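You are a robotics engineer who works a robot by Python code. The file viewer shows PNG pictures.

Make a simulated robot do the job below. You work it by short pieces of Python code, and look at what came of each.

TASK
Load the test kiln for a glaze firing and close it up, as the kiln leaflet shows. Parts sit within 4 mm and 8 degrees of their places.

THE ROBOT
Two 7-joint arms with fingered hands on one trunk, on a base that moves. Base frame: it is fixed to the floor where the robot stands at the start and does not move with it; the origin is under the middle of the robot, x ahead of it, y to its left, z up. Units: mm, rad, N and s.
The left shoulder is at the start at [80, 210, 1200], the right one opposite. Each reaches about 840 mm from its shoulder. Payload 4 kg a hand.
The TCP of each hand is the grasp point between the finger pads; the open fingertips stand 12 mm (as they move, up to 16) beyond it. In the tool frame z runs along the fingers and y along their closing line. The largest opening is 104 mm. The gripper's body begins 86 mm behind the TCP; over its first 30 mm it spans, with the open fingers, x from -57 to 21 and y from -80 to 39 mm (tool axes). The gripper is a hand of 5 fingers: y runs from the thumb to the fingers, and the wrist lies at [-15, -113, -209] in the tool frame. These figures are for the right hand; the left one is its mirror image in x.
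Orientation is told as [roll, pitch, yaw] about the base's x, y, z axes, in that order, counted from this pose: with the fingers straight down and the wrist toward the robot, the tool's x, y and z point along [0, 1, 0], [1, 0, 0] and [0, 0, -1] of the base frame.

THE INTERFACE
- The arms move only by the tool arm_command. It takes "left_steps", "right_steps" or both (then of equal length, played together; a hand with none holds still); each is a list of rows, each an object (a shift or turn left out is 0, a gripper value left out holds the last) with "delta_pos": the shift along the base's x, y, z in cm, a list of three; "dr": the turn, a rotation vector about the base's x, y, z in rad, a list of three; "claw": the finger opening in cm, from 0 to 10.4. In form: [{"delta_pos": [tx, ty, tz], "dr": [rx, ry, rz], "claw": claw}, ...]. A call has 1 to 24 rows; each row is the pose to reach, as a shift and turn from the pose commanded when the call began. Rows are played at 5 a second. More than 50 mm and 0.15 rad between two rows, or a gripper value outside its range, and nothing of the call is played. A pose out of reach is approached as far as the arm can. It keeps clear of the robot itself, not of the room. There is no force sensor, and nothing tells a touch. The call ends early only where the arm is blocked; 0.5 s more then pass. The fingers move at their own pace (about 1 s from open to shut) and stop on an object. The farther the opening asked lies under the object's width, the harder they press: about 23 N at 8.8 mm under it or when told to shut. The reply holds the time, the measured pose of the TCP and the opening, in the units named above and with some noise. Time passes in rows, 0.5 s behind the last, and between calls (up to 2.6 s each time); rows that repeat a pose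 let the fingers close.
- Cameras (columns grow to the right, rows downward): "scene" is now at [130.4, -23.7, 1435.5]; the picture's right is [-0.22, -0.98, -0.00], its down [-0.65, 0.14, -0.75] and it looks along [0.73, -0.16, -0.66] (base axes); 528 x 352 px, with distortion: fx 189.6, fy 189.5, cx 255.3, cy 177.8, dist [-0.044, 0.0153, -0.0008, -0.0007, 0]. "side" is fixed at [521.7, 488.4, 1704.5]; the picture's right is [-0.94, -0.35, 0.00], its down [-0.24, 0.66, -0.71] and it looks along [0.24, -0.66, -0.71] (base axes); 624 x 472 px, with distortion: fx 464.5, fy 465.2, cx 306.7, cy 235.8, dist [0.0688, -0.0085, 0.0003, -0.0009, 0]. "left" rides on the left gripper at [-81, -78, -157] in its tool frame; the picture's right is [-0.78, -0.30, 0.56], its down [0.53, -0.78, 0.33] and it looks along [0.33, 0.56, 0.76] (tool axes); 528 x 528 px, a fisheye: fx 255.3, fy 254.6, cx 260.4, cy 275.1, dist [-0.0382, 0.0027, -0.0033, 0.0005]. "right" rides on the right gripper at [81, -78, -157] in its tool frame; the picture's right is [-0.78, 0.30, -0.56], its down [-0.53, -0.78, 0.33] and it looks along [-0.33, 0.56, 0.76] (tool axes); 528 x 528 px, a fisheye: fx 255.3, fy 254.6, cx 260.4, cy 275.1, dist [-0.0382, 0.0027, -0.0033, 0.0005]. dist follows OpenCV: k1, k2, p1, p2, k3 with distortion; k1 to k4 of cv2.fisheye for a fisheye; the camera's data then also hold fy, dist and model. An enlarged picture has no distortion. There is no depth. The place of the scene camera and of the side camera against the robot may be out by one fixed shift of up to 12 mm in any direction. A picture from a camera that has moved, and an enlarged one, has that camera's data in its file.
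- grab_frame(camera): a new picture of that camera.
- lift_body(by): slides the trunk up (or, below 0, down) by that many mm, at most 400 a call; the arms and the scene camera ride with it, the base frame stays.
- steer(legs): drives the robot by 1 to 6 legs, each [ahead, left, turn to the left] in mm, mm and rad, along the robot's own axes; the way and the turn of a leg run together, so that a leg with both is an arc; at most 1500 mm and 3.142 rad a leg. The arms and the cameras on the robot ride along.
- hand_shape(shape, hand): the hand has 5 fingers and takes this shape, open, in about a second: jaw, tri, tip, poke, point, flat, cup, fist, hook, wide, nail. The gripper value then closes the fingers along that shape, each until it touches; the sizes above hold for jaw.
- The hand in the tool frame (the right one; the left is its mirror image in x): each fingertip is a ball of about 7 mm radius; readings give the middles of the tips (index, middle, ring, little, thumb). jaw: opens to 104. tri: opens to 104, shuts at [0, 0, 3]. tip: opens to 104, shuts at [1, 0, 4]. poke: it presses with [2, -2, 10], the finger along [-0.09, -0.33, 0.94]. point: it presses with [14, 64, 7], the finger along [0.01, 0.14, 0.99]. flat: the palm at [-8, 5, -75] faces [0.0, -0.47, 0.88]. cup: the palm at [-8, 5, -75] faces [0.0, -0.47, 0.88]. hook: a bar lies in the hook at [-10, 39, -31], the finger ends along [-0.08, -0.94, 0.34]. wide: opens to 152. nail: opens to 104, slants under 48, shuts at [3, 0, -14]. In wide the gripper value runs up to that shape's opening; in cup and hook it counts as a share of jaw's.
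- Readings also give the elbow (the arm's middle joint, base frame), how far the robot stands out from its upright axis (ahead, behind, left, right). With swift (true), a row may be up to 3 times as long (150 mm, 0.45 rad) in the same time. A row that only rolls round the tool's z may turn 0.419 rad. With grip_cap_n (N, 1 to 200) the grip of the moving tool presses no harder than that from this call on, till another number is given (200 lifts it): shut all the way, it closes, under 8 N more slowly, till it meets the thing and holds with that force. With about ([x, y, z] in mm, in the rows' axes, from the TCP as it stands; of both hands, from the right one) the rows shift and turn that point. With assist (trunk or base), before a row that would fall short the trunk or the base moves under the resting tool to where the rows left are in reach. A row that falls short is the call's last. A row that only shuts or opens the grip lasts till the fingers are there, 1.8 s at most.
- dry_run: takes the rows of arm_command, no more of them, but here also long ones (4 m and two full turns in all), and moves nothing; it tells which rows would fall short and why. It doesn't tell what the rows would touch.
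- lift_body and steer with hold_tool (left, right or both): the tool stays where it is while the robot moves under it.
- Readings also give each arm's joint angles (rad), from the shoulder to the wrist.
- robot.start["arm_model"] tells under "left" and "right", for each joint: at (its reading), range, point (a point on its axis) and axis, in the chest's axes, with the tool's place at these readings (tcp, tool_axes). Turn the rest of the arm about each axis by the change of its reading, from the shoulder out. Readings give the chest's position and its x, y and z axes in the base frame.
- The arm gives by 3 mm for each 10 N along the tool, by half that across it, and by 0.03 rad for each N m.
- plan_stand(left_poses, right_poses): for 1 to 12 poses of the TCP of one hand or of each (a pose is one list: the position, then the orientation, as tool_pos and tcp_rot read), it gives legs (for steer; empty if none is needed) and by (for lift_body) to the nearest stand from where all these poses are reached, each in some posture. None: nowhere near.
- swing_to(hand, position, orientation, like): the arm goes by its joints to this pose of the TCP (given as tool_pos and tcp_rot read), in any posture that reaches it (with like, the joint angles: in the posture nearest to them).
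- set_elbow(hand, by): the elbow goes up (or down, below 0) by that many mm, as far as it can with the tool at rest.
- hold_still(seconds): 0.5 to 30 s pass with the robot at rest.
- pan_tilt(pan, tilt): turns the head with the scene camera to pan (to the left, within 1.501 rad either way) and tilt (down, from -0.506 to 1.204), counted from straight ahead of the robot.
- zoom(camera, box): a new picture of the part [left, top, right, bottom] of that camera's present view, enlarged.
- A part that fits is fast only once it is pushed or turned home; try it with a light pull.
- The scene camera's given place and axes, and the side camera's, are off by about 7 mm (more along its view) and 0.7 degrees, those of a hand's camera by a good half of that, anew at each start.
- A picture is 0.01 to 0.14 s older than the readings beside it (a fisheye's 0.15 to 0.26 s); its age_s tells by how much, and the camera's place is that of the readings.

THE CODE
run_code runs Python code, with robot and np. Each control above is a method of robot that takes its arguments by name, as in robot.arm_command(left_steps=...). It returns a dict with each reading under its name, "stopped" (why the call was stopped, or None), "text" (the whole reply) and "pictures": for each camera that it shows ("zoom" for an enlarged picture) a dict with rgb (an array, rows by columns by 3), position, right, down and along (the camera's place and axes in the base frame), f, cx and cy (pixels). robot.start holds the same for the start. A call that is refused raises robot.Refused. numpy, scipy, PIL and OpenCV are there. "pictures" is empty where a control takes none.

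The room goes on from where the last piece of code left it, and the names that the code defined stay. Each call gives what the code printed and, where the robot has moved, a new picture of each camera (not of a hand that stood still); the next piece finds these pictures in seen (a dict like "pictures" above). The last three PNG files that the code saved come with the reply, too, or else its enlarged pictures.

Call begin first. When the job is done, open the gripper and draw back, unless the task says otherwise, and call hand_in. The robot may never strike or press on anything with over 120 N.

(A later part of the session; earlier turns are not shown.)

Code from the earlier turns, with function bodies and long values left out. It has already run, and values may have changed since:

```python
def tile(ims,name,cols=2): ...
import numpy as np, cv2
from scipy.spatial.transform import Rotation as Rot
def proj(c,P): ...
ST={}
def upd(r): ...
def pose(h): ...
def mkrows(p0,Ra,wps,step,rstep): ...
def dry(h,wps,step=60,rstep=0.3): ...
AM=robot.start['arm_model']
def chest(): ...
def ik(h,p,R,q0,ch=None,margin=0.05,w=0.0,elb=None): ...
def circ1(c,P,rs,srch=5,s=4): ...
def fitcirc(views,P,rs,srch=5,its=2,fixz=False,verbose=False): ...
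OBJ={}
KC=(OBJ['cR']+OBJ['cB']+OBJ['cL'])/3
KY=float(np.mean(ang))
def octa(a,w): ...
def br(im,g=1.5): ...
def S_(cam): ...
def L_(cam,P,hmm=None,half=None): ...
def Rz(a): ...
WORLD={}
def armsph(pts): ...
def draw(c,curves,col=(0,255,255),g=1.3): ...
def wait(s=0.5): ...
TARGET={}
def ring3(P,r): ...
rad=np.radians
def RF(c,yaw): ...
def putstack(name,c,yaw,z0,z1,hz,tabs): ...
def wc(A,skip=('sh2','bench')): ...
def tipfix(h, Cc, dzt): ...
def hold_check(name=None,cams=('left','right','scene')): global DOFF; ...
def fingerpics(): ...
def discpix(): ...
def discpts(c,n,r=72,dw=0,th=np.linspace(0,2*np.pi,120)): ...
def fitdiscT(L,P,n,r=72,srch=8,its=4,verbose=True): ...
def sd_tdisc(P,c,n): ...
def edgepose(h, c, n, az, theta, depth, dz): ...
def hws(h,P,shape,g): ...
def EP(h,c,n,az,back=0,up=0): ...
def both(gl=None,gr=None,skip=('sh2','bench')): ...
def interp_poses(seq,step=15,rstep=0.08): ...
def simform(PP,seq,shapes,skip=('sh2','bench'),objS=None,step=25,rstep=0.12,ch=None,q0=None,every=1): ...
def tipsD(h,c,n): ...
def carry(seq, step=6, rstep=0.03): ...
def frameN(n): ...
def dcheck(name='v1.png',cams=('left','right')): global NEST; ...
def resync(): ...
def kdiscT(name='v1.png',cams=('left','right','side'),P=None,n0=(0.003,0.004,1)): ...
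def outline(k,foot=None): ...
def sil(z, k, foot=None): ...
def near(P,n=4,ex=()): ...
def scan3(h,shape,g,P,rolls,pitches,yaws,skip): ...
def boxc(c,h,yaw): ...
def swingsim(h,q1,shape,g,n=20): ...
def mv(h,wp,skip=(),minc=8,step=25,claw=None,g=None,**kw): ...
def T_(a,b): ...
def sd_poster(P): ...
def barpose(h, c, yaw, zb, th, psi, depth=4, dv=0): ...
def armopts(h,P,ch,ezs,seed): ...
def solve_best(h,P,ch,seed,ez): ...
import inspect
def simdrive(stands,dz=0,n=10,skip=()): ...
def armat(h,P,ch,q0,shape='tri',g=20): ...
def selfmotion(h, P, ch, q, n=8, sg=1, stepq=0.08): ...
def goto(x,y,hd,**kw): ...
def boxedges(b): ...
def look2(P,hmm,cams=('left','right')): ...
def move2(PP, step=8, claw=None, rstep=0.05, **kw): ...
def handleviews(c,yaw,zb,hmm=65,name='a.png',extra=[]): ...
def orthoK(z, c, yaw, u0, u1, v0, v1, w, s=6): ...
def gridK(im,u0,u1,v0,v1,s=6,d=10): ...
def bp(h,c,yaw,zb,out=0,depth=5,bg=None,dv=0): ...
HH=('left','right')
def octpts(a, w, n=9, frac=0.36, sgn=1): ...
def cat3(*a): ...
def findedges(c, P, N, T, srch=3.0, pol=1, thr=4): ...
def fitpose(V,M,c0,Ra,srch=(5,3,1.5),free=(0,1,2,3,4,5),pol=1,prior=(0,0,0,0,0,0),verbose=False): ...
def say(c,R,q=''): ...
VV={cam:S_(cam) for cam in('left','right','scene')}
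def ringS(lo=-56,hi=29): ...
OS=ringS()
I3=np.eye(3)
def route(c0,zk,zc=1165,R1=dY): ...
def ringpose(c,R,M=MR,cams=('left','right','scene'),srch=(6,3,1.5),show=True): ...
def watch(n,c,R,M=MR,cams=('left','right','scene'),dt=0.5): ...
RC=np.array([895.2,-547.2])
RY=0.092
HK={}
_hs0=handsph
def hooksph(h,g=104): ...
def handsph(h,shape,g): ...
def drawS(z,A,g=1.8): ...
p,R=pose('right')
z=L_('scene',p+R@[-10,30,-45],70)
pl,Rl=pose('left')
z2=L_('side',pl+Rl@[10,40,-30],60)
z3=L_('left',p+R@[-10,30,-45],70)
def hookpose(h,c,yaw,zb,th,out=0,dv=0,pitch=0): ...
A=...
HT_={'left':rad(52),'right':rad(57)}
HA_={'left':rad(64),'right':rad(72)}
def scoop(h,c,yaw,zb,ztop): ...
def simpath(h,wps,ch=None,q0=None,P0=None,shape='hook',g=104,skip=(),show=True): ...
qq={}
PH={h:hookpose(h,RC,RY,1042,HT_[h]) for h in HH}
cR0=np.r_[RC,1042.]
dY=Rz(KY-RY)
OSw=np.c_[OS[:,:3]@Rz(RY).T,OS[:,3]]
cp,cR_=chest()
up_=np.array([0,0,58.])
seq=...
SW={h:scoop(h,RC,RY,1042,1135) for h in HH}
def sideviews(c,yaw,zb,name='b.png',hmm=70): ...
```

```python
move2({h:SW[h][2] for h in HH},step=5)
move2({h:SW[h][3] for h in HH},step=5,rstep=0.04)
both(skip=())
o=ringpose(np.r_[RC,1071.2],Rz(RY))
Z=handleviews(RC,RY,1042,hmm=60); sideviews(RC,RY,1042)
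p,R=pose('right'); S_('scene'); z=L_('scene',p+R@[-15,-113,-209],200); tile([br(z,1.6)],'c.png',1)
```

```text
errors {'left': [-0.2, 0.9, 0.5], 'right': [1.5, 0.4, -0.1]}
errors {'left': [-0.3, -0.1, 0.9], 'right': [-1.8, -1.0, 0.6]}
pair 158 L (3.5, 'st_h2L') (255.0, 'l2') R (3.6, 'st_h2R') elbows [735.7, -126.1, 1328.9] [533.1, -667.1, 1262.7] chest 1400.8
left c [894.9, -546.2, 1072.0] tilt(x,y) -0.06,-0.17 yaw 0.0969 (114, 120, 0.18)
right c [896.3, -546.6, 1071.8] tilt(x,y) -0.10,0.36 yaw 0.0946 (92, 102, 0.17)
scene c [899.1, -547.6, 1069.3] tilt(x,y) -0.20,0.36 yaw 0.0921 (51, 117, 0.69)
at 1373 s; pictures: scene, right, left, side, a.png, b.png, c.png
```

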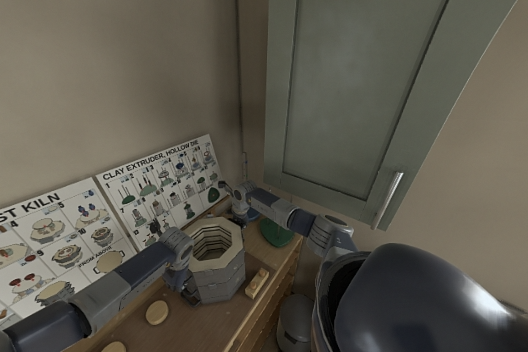

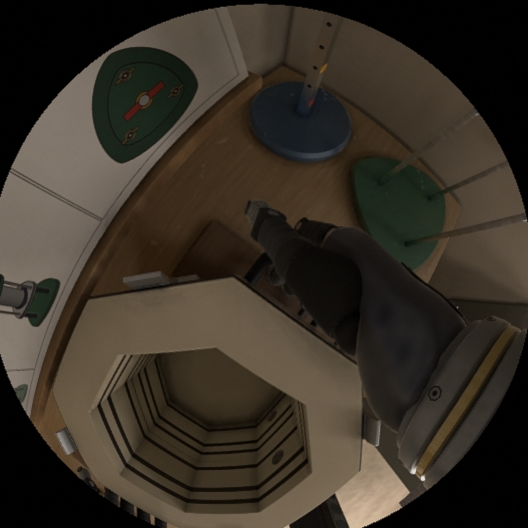

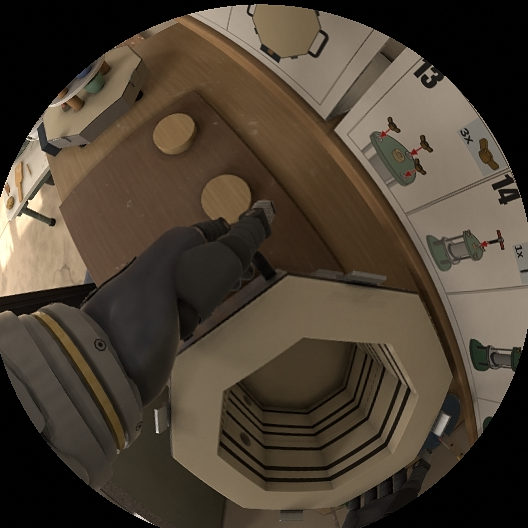

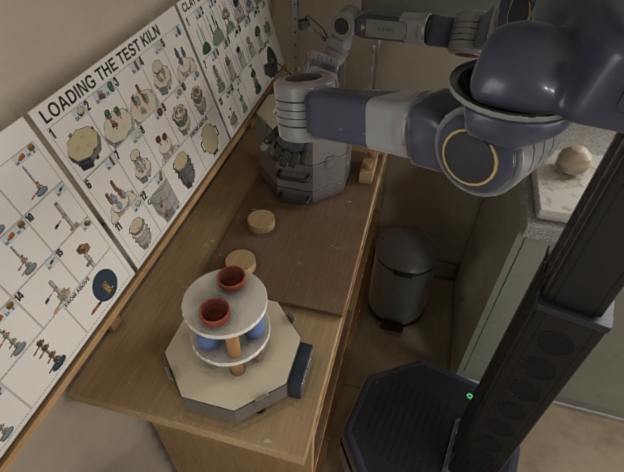

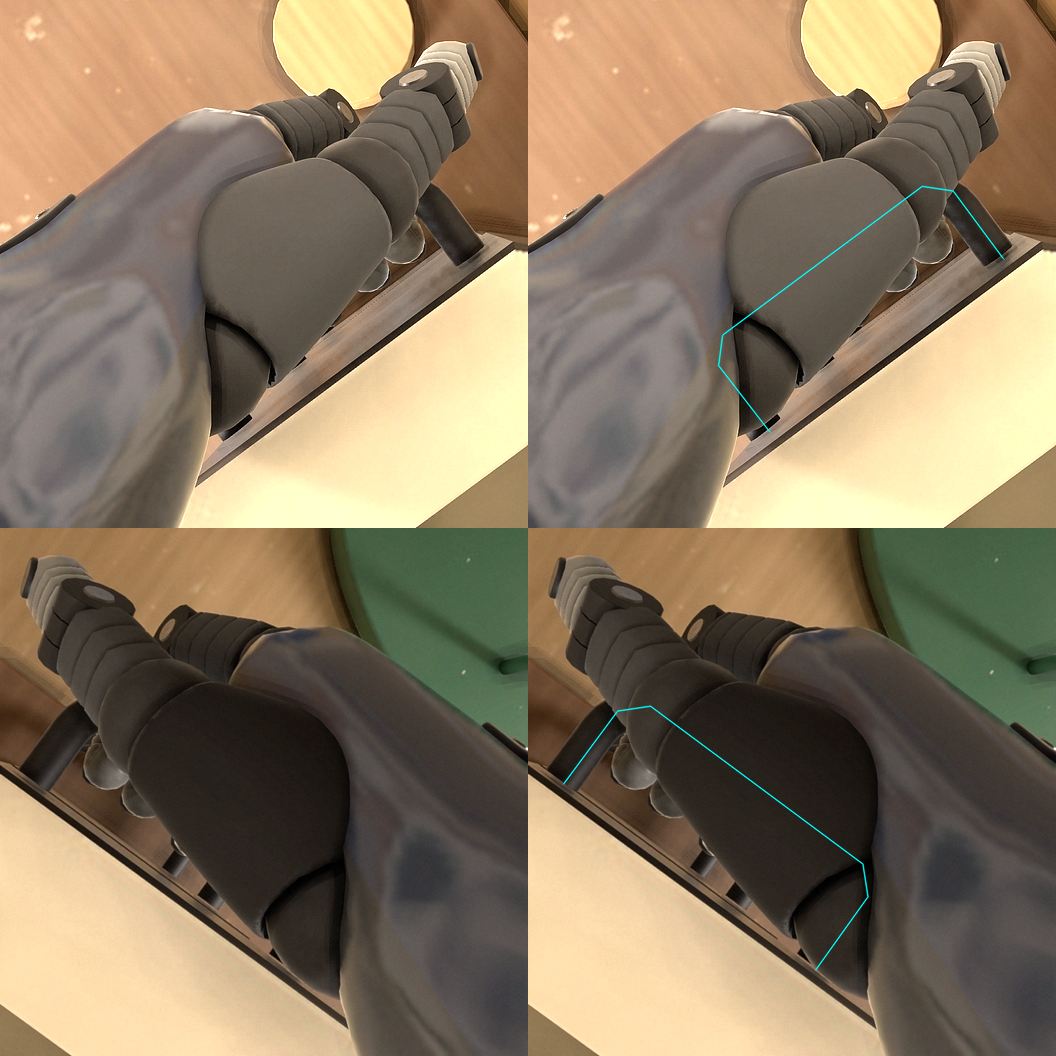

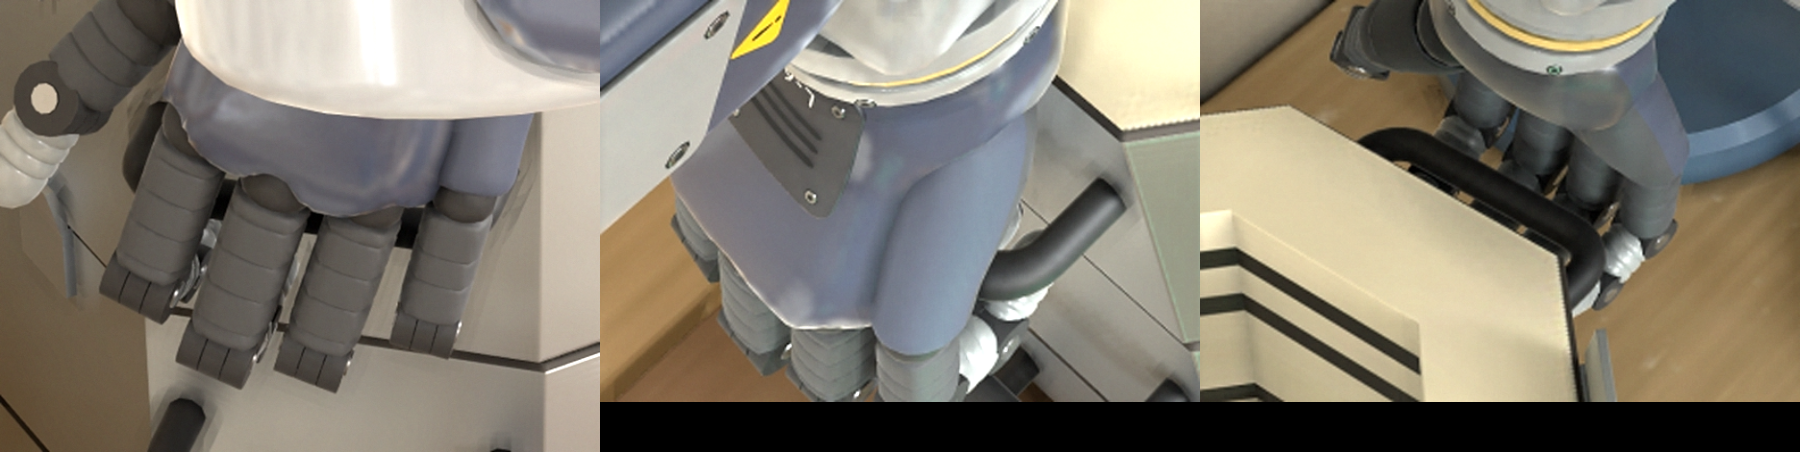

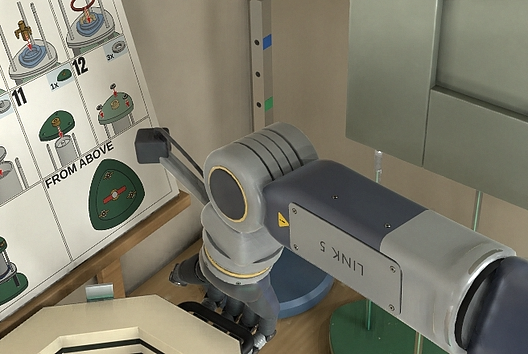

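```python
FORM={'c':np.r_[RC,1036.],'R':np.eye(3),'P':{h:SW[h][3] for h in HH}}
T0={h:np.array(ST[h+'_fingertips']) for h in HH}
def sag(): return [(np.array(ST[h+'_fingertips'])-T0[h])[:4].round().astype(int).tolist() for h in HH]
cE=np.r_[RC,1071.2]; RE=Rz(RY)
for zz in(1044,1050,1056):
    carry([(np.r_[RC,zz],I3)],step=2); o=ringpose(cE+[0,0,2],RE,cams=HH); cE,RE=o['left'][:2]; print(sag())
watch(5,cE,RE,cams=HH)
```

```text
at [ 895.2 -547.2 1044. ] hand errors [[0.6, -0.6, -0.7], [-0.4, -1.0, -0.0]] gaps 39.8 39.9
left c [894.7, -546.3, 1072.4] tilt(x,y) -0.01,-0.10 yaw 0.0952 (115, 118, 0.16)
right c [896.5, -546.9, 1071.7] tilt(x,y) -0.12,0.29 yaw 0.0960 (93, 102, 0.15)
[[[0, 0, 0], [0, 0, 0], [0, 0, 0], [0, 0, 0]], [[-1, 0, -1], [0, 0, 0], [0, 0, 0], [-1, 0, 1]]]
at [ 895.2 -547.2 1050. ] hand errors [[1.7, -2.1, -1.9], [1.1, -0.8, -2.5]] gaps 39.8 40.0
left c [894.4, -546.7, 1075.7] tilt(x,y) -1.19,-0.47 yaw 0.0939 (110, 117, 0.15)
right c [896.2, -547.8, 1076.0] tilt(x,y) -1.48,0.13 yaw 0.0937 (91, 104, 0.18)
[[[-1, 0, 0], [0, 0, 0], [0, 0, 0], [0, -1, 0]], [[0, -1, 0], [0, 0, 0], [0, 0, 0], [-1, 1, 1]]]
at [ 895.2 -547.2 1056. ] hand errors [[0.7, -1.7, -2.1], [0.0, -0.6, -2.4]] gaps 39.8 40.0
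left c [893.9, -546.2, 1080.8] tilt(x,y) -0.96,-0.48 yaw 0.0898 (113, 117, 0.18)
right c [896.2, -548.1, 1081.3] tilt(x,y) -1.05,0.16 yaw 0.0906 (95, 103, 0.15)
[[[-1, 0, 0], [0, 0, 0], [0, 0, 0], [-1, 2, -1]], [[0, -1, 0], [0, 0, 0], [0, 0, 0], [0, 0, 0]]]
1378.6 l -0.95 -0.48 z1080.6 a0.23 | r -1.03  0.16 z1081.1 a0.24 [[[-8, 33], [10, 37], [-49, 49]], [[8, 33], [-10, 37], [49, 48]]]
1379.1 l -1.04 -0.56 z1080.5 a0.24 | r -1.05  0.09 z1081.0 a0.22 [[[-8, 33], [10, 37], [-49, 49]], [[8, 33], [-10, 37], [49, 48]]]
1379.7 l -0.86 -0.57 z1080.4 a0.22 | r -0.96  0.15 z1081.0 a0.23 [[[-8, 33], [10, 37], [-49, 49]], [[8, 33], [-10, 37], [49, 48]]]
1380.2 l -1.19 -0.47 z1080.6 a0.23 | r -1.31  0.17 z1081.1 a0.21 [[[-8, 33], [10, 37], [-49, 49]], [[8, 33], [-10, 37], [49, 48]]]
1380.7 l -1.24 -0.49 z1080.6 a0.24 | r -1.29  0.18 z1081.2 a0.22 [[[-8, 34], [10, 37], [-49, 49]], [[8, 34], [-10, 37], [49, 48]]]
at 1381 s; pictures: scene, right, left, side
```

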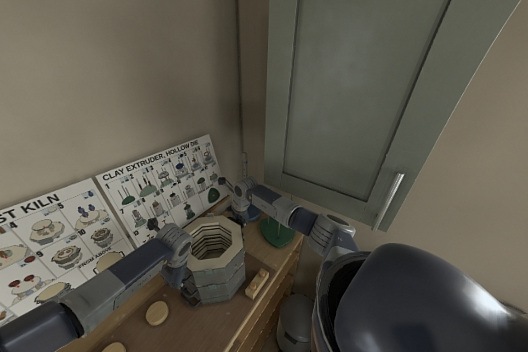

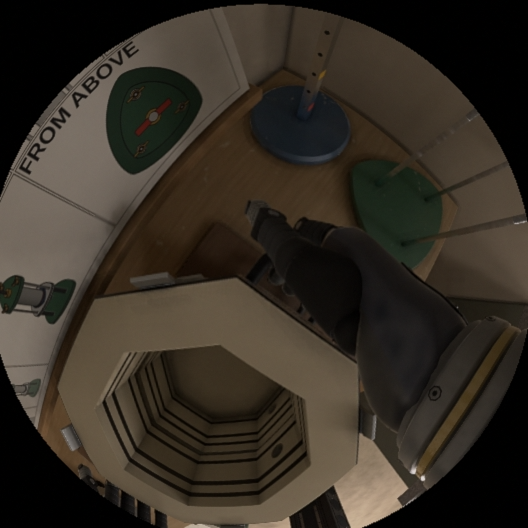

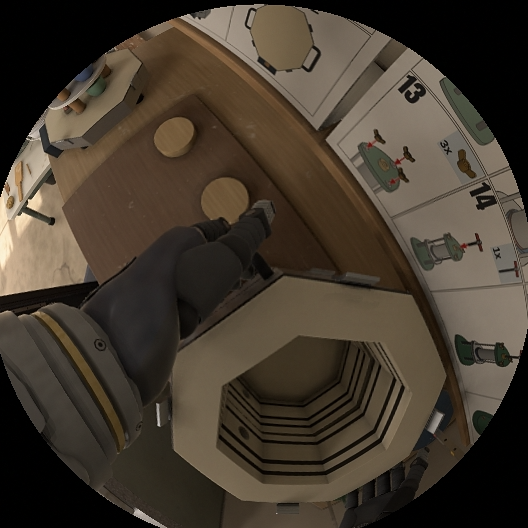

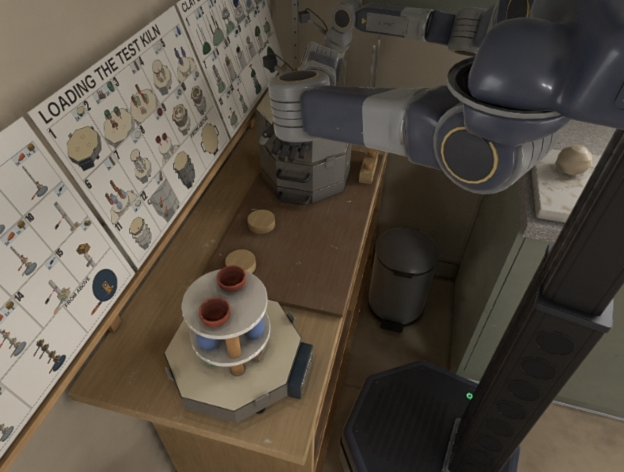

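```python
def Ry_(a): return Rot.from_rotvec([0,a,0]).as_matrix()
def inhand(o):
    # the ring's place in each hand camera's own axes (free of the arm's noise)
    out=[]
    for h in HH:
        v=VV[h]; Mx=np.array([v['right'],v['down'],v['along']]); out.append(Mx@(o[h][0]-v['position']))
    return np.array(out)
carry([(FORM['c'],Ry_(rad(1.0)))],rstep=0.005)
o=ringpose(cE,Rz(RY),cams=HH); cE,RE=o['left'][:2]; IH0=inhand(o)
for i in range(5):
    wait(4); o=ringpose(cE,RE,cams=HH,show=False); print(ST['t'],say(*o['left']),(inhand(o)-IH0).round(1).tolist(),sag())
```

```text
at [ 895.2 -547.2 1056. ] hand errors [[1.9, -1.2, -2.2], [0.3, -1.0, -1.8]] gaps 40.2 39.7
left c [895.7, -546.9, 1081.7] tilt(x,y) -0.25,-0.48 yaw 0.0949 (112, 117, 0.16)
right c [896.9, -548.4, 1081.3] tilt(x,y) -0.44,0.13 yaw 0.0934 (96, 104, 0.16)
1386.5 c [895.3, -546.8, 1081.8] tilt(x,y) -0.25,-0.42 yaw 0.0944 (114, 118, 0.2) [[-0.3, 0.1, -0.1], [-0.1, 0.1, -0.0]] [[[0, -1, 1], [0, 0, 0], [0, 0, 0], [0, 0, -1]], [[0, -1, 0], [0, 0, 0], [0, 0, 0], [-1, 0, 0]]]
1390.5 c [895.3, -546.6, 1081.5] tilt(x,y) -0.26,-0.40 yaw 0.0950 (113, 118, 0.16) [[-0.6, 0.0, 0.3], [0.2, 0.4, 0.3]] [[[0, -1, 1], [0, 0, 0], [0, 0, 0], [0, 1, 0]], [[0, 0, 0], [0, 0, 0], [0, 0, 0], [-1, 2, 2]]]
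1394.5 c [895.3, -546.9, 1081.8] tilt(x,y) -0.26,-0.46 yaw 0.0934 (116, 119, 0.19) [[-0.4, 0.0, -0.0], [0.1, 0.2, 0.0]] [[[0, -1, -1], [0, 0, 0], [0, 0, 0], [-1, 0, 0]], [[0, 0, 0], [0, 0, 0], [0, 0, 0], [0, 0, 0]]]
1398.5 c [895.1, -546.7, 1081.4] tilt(x,y) -0.16,-0.47 yaw 0.0930 (114, 118, 0.18) [[-0.5, 0.0, 0.1], [0.0, 0.0, 0.1]] [[[-1, 0, 0], [0, 0, 0], [0, 0, 0], [-1, 0, 0]], [[0, 0, 0], [0, 0, 0], [0, 0, 0], [0, 0, 2]]]
1402.5 c [895.0, -547.0, 1081.5] tilt(x,y) -0.25,-0.51 yaw 0.0933 (113, 118, 0.16) [[-0.7, 0.4, 0.2], [0.3, 0.2, 0.3]] [[[-1, 0, 0], [0, 0, 0], [0, 0, 0], [-1, 0, 0]], [[0, 0, 0], [0, 0, 0], [0, 0, 0], [0, 0, 2]]]
at 1402 s; pictures: scene, side
```

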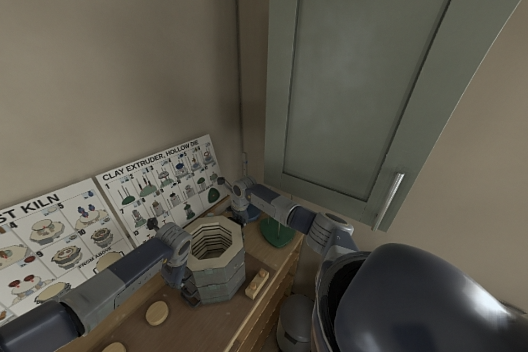

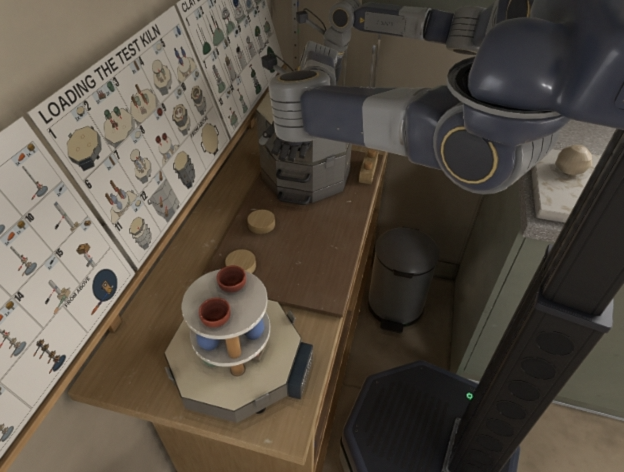

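```python
putstack('st',RC,RY,860.5,986,[881,957],[986])
def check(tag=''):
    global cE,RE
    o=ringpose(FORM['c']+OFFE,RE,cams=HH,show=False,srch=(8,4,1.5)); cE,RE=o['left'][:2]
    print(tag,'L',say(*o['left']),'\n   R',say(*o['right']),'\n   in hand',(inhand(o)-IH0).round(1).tolist(),'sag',np.abs(np.array(sag())).max()); return o
OFFE=cE-FORM['c']
def lift(by):
    z0=ST['chest position'][2]; r=upd(robot.lift_body(by=by)); wait(); 
    d=np.array([0,0,by*1.0]); FORM['c']=FORM['c']+d; FORM['P']={h:(p+d,R) for h,(p,R) in FORM['P'].items()}
    print('chest',ST['chest position'][2],r.get('stopped'),'hand errors',[(pose(h)[0]-FORM['P'][h][0]).round(1).tolist() for h in FORM['P']])
print(ST['trunk travel left (down, up)'])
lift(20); check(); lift(35); check(); both(skip=())
Rl=FORM['R'].copy()
carry([(FORM['c']+[-35,50,0],Rl)],step=5); check(); both(skip=())
```

```text
[-777.0, 63.0]
chest 1421.3 None hand errors [[1.1, -1.4, -2.1], [0.0, -0.6, -1.6]]
 L c [894.4, -545.2, 1101.6] tilt(x,y) -0.44,-0.75 yaw 0.0933 (114, 117, 0.17) 
   R c [896.4, -548.9, 1101.8] tilt(x,y) -0.55,0.09 yaw 0.0927 (94, 104, 0.17) 
   in hand [[-0.5, -0.3, 0.3], [0.3, 0.1, -0.0]] sag 2
chest 1454.6 None hand errors [[0.9, -1.9, -1.6], [-0.5, 0.4, -2.8]]
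 L c [895.2, -545.7, 1136.7] tilt(x,y) -0.05,-0.52 yaw 0.0914 (112, 117, 0.2) 
   R c [896.8, -548.1, 1136.4] tilt(x,y) -0.23,0.17 yaw 0.0930 (85, 96, 0.16) 
   in hand [[-0.8, -0.2, 0.1], [0.0, 0.0, 0.2]] sag 2
pair 160 L (66.1, 'poster') (306.0, 'l2') R (21.0, 'cab') elbows [740.0, -118.6, 1390.3] [534.3, -668.5, 1322.1] chest 1454.6
at [ 860.2 -497.2 1111. ] hand errors [[1.6, -2.1, -0.3], [0.4, -0.8, -2.3]] gaps 40.1 39.8
 L c [859.8, -496.5, 1137.4] tilt(x,y) -0.34,-0.72 yaw 0.0928 (106, 112, 0.2) 
   R c [859.8, -498.4, 1136.2] tilt(x,y) -0.38,0.14 yaw 0.0932 (84, 92, 0.17) 
   in hand [[-0.7, -0.0, 0.5], [0.4, 0.4, -0.3]] sag 2
pair 161 L (95.5, 'poster') (288.0, 'l2') R (41.1, 'cabh') elbows [755.1, -57.9, 1390.8] [506.1, -674.9, 1305.2] chest 1454.9
at 1409 s; pictures: scene, right, left, side
```

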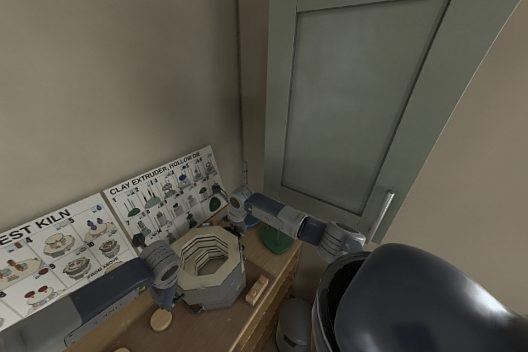

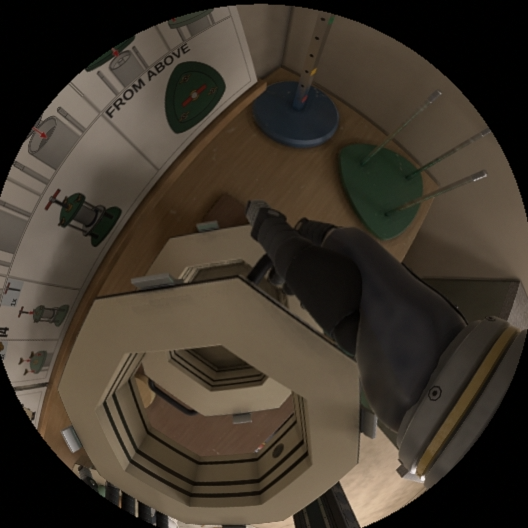

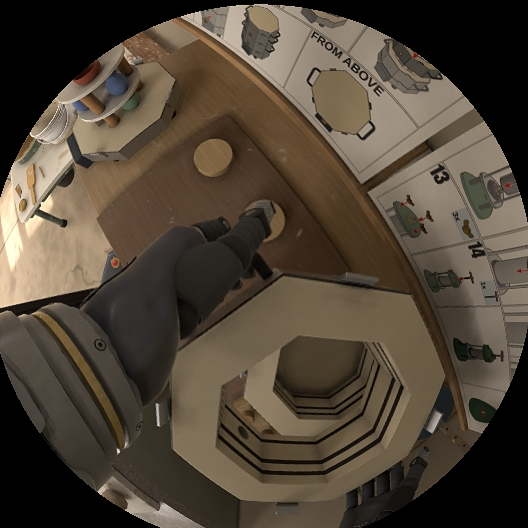

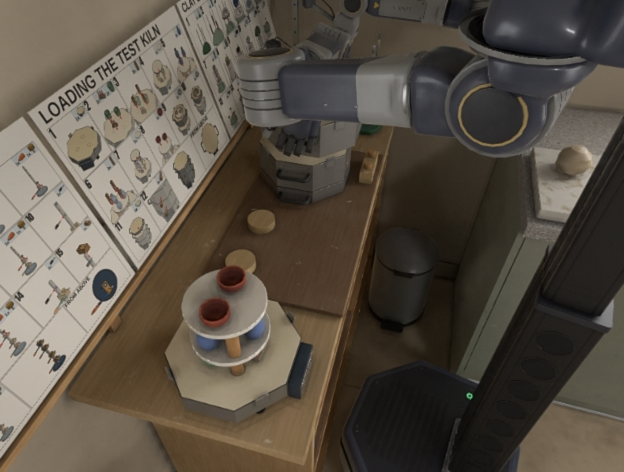

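```python
Rl=Rz(KY-0.093)@FORM['R']
carry([(np.array([822,-350,1135.]),Rl)],step=7); check()
carry([(np.array([812,-200,1170.]),Rl)],step=7); check(); both(skip=())
upd(robot.pan_tilt(pan=0.45,tilt=0.75))
```

```text
at [ 822. -350. 1135.] hand errors [[1.3, -1.3, -0.9], [-0.1, 1.2, -2.1]] gaps 39.9 39.7
 L c [821.5, -349.0, 1161.4] tilt(x,y) -0.06,-0.63 yaw 0.0792 (112, 117, 0.16) 
   R c [822.7, -350.9, 1159.8] tilt(x,y) -0.22,-0.09 yaw 0.0806 (86, 93, 0.12) 
   in hand [[0.1, -0.1, 0.5], [0.2, -0.4, 0.2]] sag 1
at [ 812. -200. 1170.] hand errors [[1.2, 0.5, -0.3], [-0.4, 2.0, -1.3]] gaps 40.0 39.7
 L c [812.0, -195.6, 1196.1] tilt(x,y) -0.28,-0.51 yaw 0.0797 (107, 118, 0.24) 
   R c [812.6, -199.2, 1196.4] tilt(x,y) -0.57,-0.19 yaw 0.0798 (79, 87, 0.11) 
   in hand [[-0.4, -0.0, 0.8], [0.4, 0.1, 0.0]] sag 3
pair 161 L (76.9, 'b2') (107.0, 'l2') R (133.1, 'poster') elbows [651.9, 226.6, 1447.0] [615.7, -588.5, 1301.2] chest 1456.3
at 1422 s; pictures: scene, right, left, side
```

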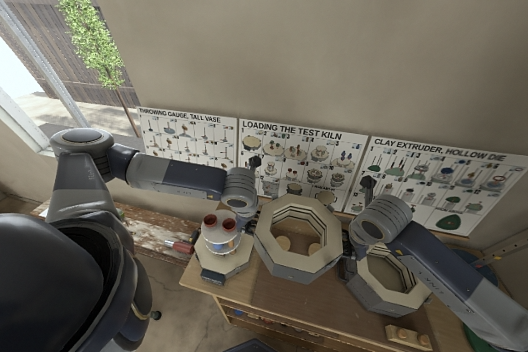

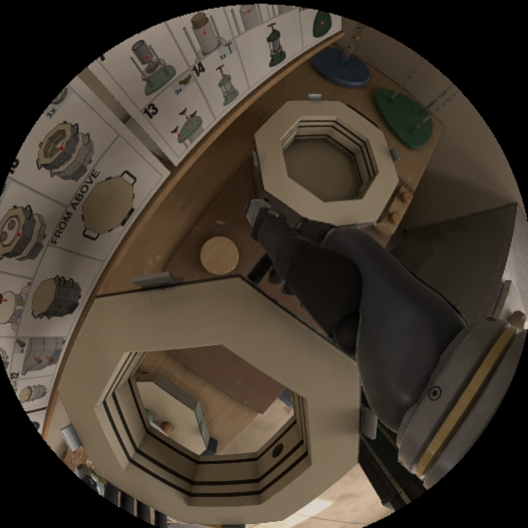

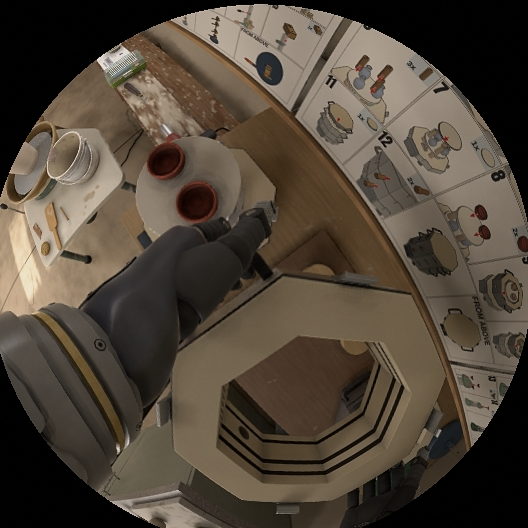

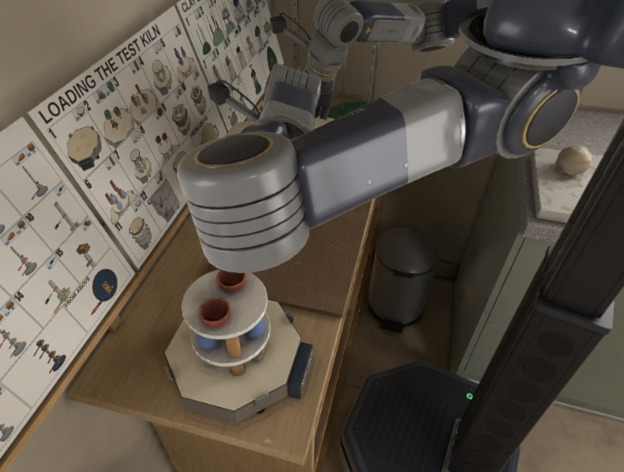

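```python
carry([(np.array([813,-60,1170.]),Rl)],step=7); check()
carry([(np.array([KC[0],KC[1]-2,1170.]),Rl)],step=7); o=check(); both(skip=())
print(OBJ.get('sh2'),TARGET.get('sh2'),WORLD['sh2'],WORLD['sh1'])
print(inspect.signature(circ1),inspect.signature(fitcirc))
ims=[]
for cam in('left','right','scene','side'):
    S_(cam); z=L_(cam,KC+[0,0,170],150); ims.append(br(z,1.5))
tile(ims,'a.png')
```

```text
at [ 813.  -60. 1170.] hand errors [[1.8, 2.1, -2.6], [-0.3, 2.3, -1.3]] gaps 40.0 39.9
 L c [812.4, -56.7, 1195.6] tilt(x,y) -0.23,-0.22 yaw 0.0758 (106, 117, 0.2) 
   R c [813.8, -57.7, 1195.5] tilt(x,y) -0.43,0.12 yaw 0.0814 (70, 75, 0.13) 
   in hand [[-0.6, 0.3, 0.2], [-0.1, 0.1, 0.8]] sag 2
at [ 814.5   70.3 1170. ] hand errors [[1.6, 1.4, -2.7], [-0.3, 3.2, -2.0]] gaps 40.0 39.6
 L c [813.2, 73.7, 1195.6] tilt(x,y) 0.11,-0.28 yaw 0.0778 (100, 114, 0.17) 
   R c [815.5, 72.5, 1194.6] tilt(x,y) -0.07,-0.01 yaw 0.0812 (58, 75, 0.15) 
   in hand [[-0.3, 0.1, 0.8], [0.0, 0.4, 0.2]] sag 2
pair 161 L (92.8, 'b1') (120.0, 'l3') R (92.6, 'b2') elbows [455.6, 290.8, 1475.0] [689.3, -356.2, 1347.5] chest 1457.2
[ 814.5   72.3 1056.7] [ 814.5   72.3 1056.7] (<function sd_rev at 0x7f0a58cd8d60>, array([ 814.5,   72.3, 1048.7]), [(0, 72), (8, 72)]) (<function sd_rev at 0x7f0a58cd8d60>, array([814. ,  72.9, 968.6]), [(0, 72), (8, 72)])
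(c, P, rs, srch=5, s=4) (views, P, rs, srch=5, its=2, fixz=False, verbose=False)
at 1432 s; pictures: scene, right, left, side, a.png
```

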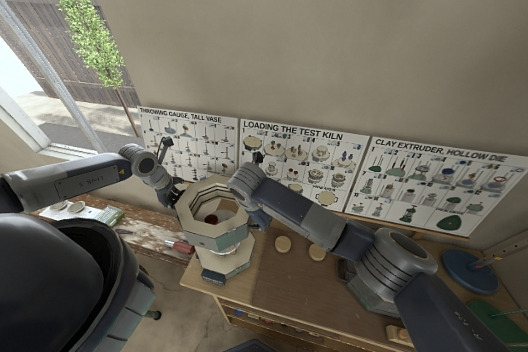

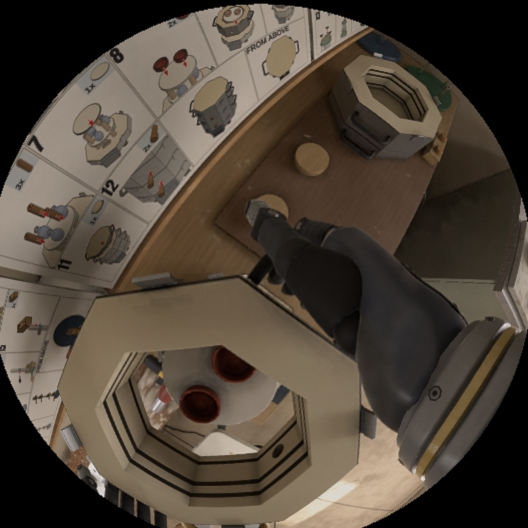

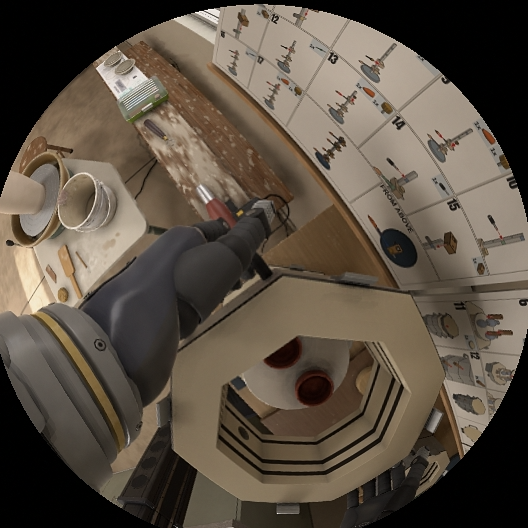

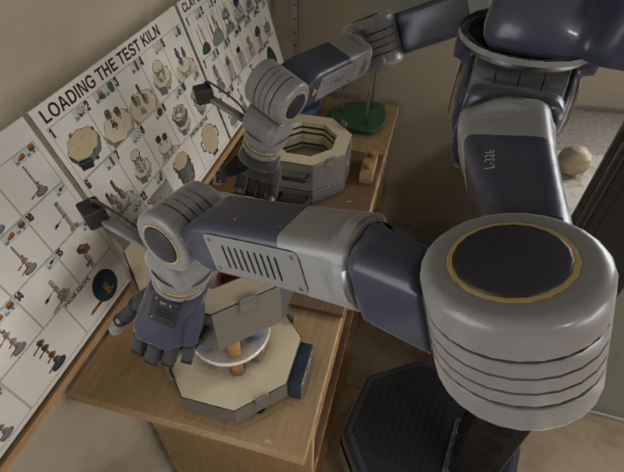

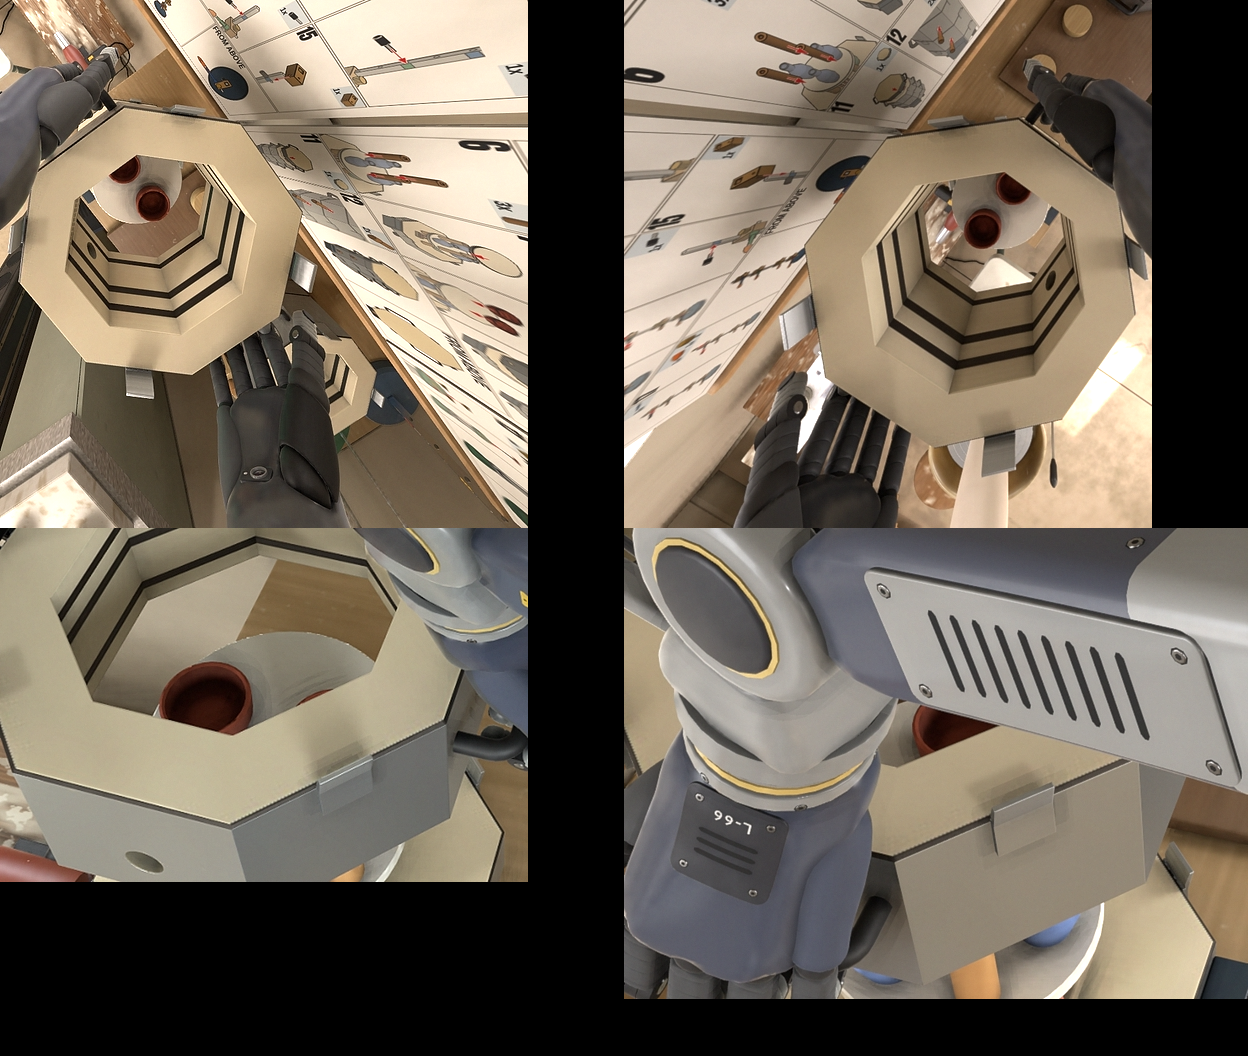

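```python
lift(-22); lift(-22); o=check()
def circpts(r,w,n=72):
    t=np.linspace(0,2*np.pi,n,endpoint=False); N=np.c_[np.cos(t),np.sin(t),0*t]; return r*N+[0,0,w],N,np.c_[-N[:,1],N[:,0],0*t]
def through(v,P,c,R,a=79,h=85.3):
    # which points are seen through the ring's opening (or lie above it)
    C=(v['position']-c)@R; Q=(P-c)@R; ok=np.ones(len(P),bool); NN=np.array([[np.cos(i*np.pi/4),np.sin(i*np.pi/4)] for i in range(8)])
    for w in(0,-h):
        f=(w-C[2])/(Q[:,2]-C[2]); X=C+f[:,None]*(Q-C); ok&=(f>1)|((X[:,:2]@NN.T).max(1)<a-2)
    return ok
def shelfcheck(o,zs=1056.7,c_=None,name='a.png'):
    ims=[]; res={}
    for cam in HH:
        v=VV[cam]; M=circpts(71.6,0); c0=np.r_[KC[:2],zs]; ok=through(v,M[0]+c0,*o[cam][:2]); M=tuple(a[ok] for a in M)
        z=L_(cam,c0+[0,0,20],85); ims.append(z)
        if ok.sum()<8: print(cam,'shelf hidden'); continue
        c1,R1,q=fitpose([z],M,c0,np.eye(3),srch=(4,2,1.2),free=(0,1),pol=0); res[cam]=c1
        cr,Rr=o[cam][:2]; ax=cr+Rr[:,2]*(zs-cr[2])/Rr[2,2]
        print(cam,'shelf',c1.round(1),q,'ring axis at shelf height minus shelf',(ax-c1)[:2].round(1))
        ims[-1]=draw(z,[ring3(c1,71.6),octa(80,0)@Rr.T+cr,octa(80,-85.3)@Rr.T+cr],g=1.6)
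    tile(ims,name); return res
shelfcheck(o)
```

```text
chest 1437.4 None hand errors [[2.7, 2.0, -1.8], [-1.0, 3.3, -1.3]]
chest 1413.3 None hand errors [[2.5, 1.3, -1.6], [-0.3, 3.1, -2.5]]
 L c [812.8, 73.4, 1151.1] tilt(x,y) -0.19,-0.49 yaw 0.0785 (105, 118, 0.2) 
   R c [815.1, 72.5, 1152.1] tilt(x,y) -0.65,-0.27 yaw 0.0788 (70, 81, 0.1) 
   in hand [[0.0, 0.4, 0.7], [0.3, 0.3, 0.1]] sag 2
left shelf [ 813.4   71.9 1056.7] (30, 31, 0.25) ring axis at shelf height minus shelf [-0.3  2.3]
right shelf [ 815.5   72.7 1056.7] (27, 34, 0.18) ring axis at shelf height minus shelf [0.8 0.2]
at 1435 s; pictures: scene, right, left, side, a.png
```

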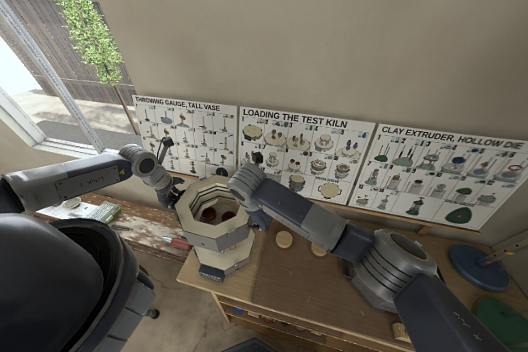

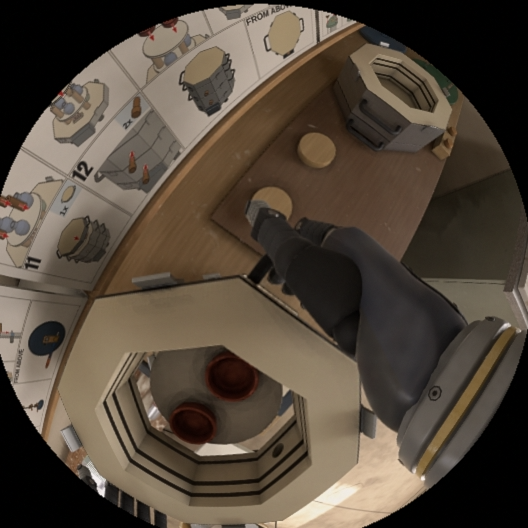

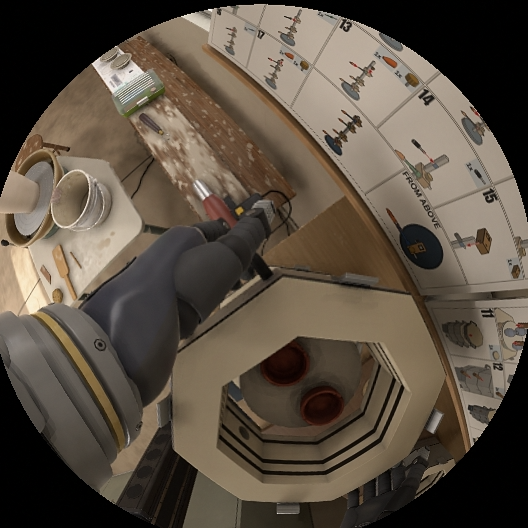

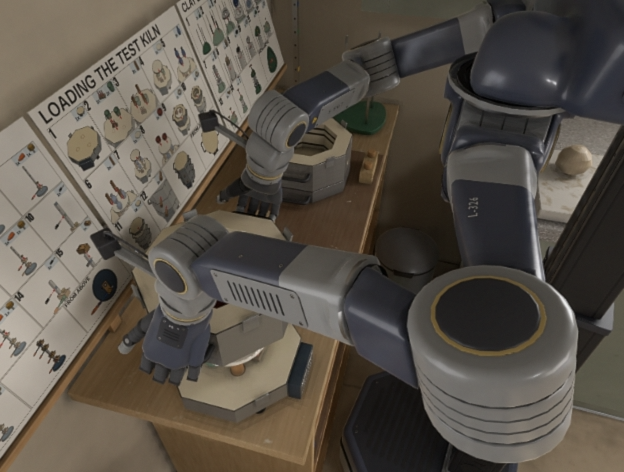

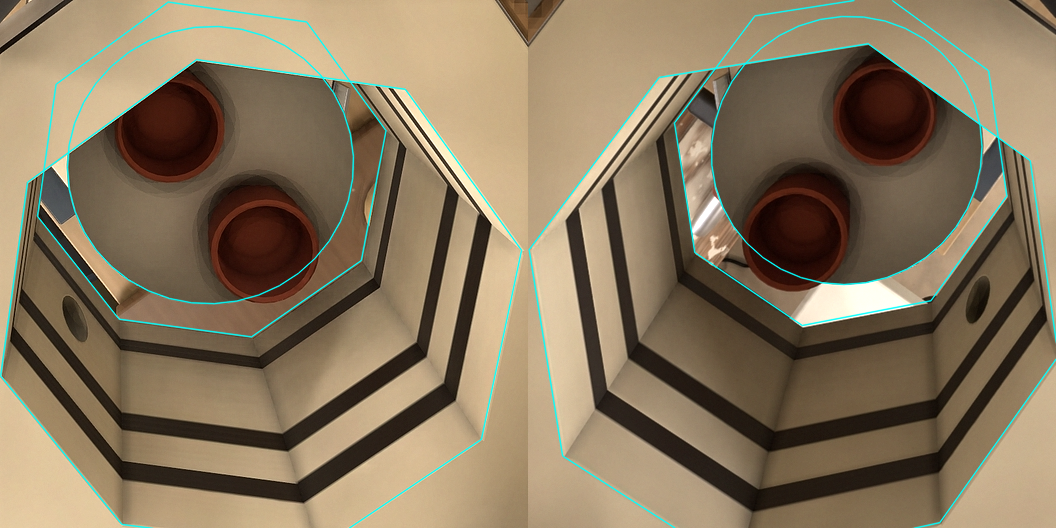

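```python
def Rx_(a): return Rot.from_rotvec([a,0,0]).as_matrix()
carry([(FORM['c']+[0.2,-0.5,0],Rz(0.002)@Rx_(rad(-0.4))@Ry_(rad(0.35))@FORM['R'])],rstep=0.004); o=check(); shelfcheck(o)
def okaxis(o,lim=3.0,tl=1.3):
    c=np.mean([o[h][0] for h in HH],0); n=np.mean([o[h][1][:,2] for h in HH],0); b=c-85*n
    e=max(np.linalg.norm((c-KC)[:2]),np.linalg.norm((b-KC)[:2])); t=np.degrees(np.hypot(*n[:2])); print('   off axis',round(e,1),'tilt',round(t,2),'bottom z',round(b[2],1)); assert e<lim and t<tl
okaxis(o)
for d in(-20,-25,-25):
    lift(d); o=check(); okaxis(o)
shelfcheck(o)
```

```text
at [ 814.7   69.8 1126. ] hand errors [[2.5, 0.9, -1.0], [0.4, 2.6, -3.1]] gaps 40.0 40.0
 L c [814.6, 73.4, 1150.9] tilt(x,y) 0.07,0.11 yaw 0.0825 (111, 119, 0.2) 
   R c [816.4, 72.5, 1151.3] tilt(x,y) -0.41,0.35 yaw 0.0840 (68, 80, 0.1) 
   in hand [[-0.4, 0.1, 1.2], [0.6, 0.8, 0.6]] sag 2
left shelf [ 814.7   71.9 1056.7] (29, 31, 0.18) ring axis at shelf height minus shelf [-0.3  1.3]
right shelf [ 816.4   72.1 1056.7] (33, 35, 0.19) ring axis at shelf height minus shelf [ 0.6 -0.2]
   off axis 1.3 tilt 0.29 bottom z 1066.1
chest 1392.5 None hand errors [[-0.4, 1.7, -2.5], [-0.0, 3.0, -2.1]]
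 L c [813.5, 73.4, 1130.1] tilt(x,y) 0.13,0.15 yaw 0.0832 (110, 120, 0.16) 
   R c [814.1, 71.5, 1130.7] tilt(x,y) -0.09,0.41 yaw 0.0873 (71, 84, 0.11) 
   in hand [[-0.2, 0.3, 0.4], [0.9, 1.0, 0.8]] sag 3
   off axis 0.7 tilt 0.28 bottom z 1045.4
chest 1369.7 None hand errors [[1.7, 1.6, -1.1], [0.1, 3.5, -2.1]]
 L c [813.4, 74.3, 1105.2] tilt(x,y) -0.11,-0.03 yaw 0.0802 (120, 126, 0.22) 
   R c [814.9, 72.4, 1105.4] tilt(x,y) -0.28,0.44 yaw 0.0839 (83, 92, 0.12) 
   in hand [[-0.6, 0.2, 0.7], [0.9, 0.8, 0.5]] sag 2
   off axis 1.1 tilt 0.28 bottom z 1020.3
chest 1344.6 None hand errors [[2.9, 1.8, -2.3], [-0.7, 3.2, -1.6]]
 L c [813.7, 73.8, 1079.6] tilt(x,y) -0.08,-0.12 yaw 0.0796 (126, 135, 0.23) 
   R c [813.4, 72.7, 1080.7] tilt(x,y) -0.19,0.25 yaw 0.0831 (85, 97, 0.11) 
   in hand [[-0.7, 0.5, 1.0], [0.7, 0.8, 0.5]] sag 2
   off axis 1.3 tilt 0.15 bottom z 995.1
left shelf [ 814.7   73.6 1056.7] (34, 49, 0.34) ring axis at shelf height minus shelf [-1.   0.2]
right shelf [ 813.6   72.5 1056.7] (42, 47, 0.1) ring axis at shelf height minus shelf [-0.1  0. ]
at 1441 s; pictures: scene, right, left, side, a.png
```

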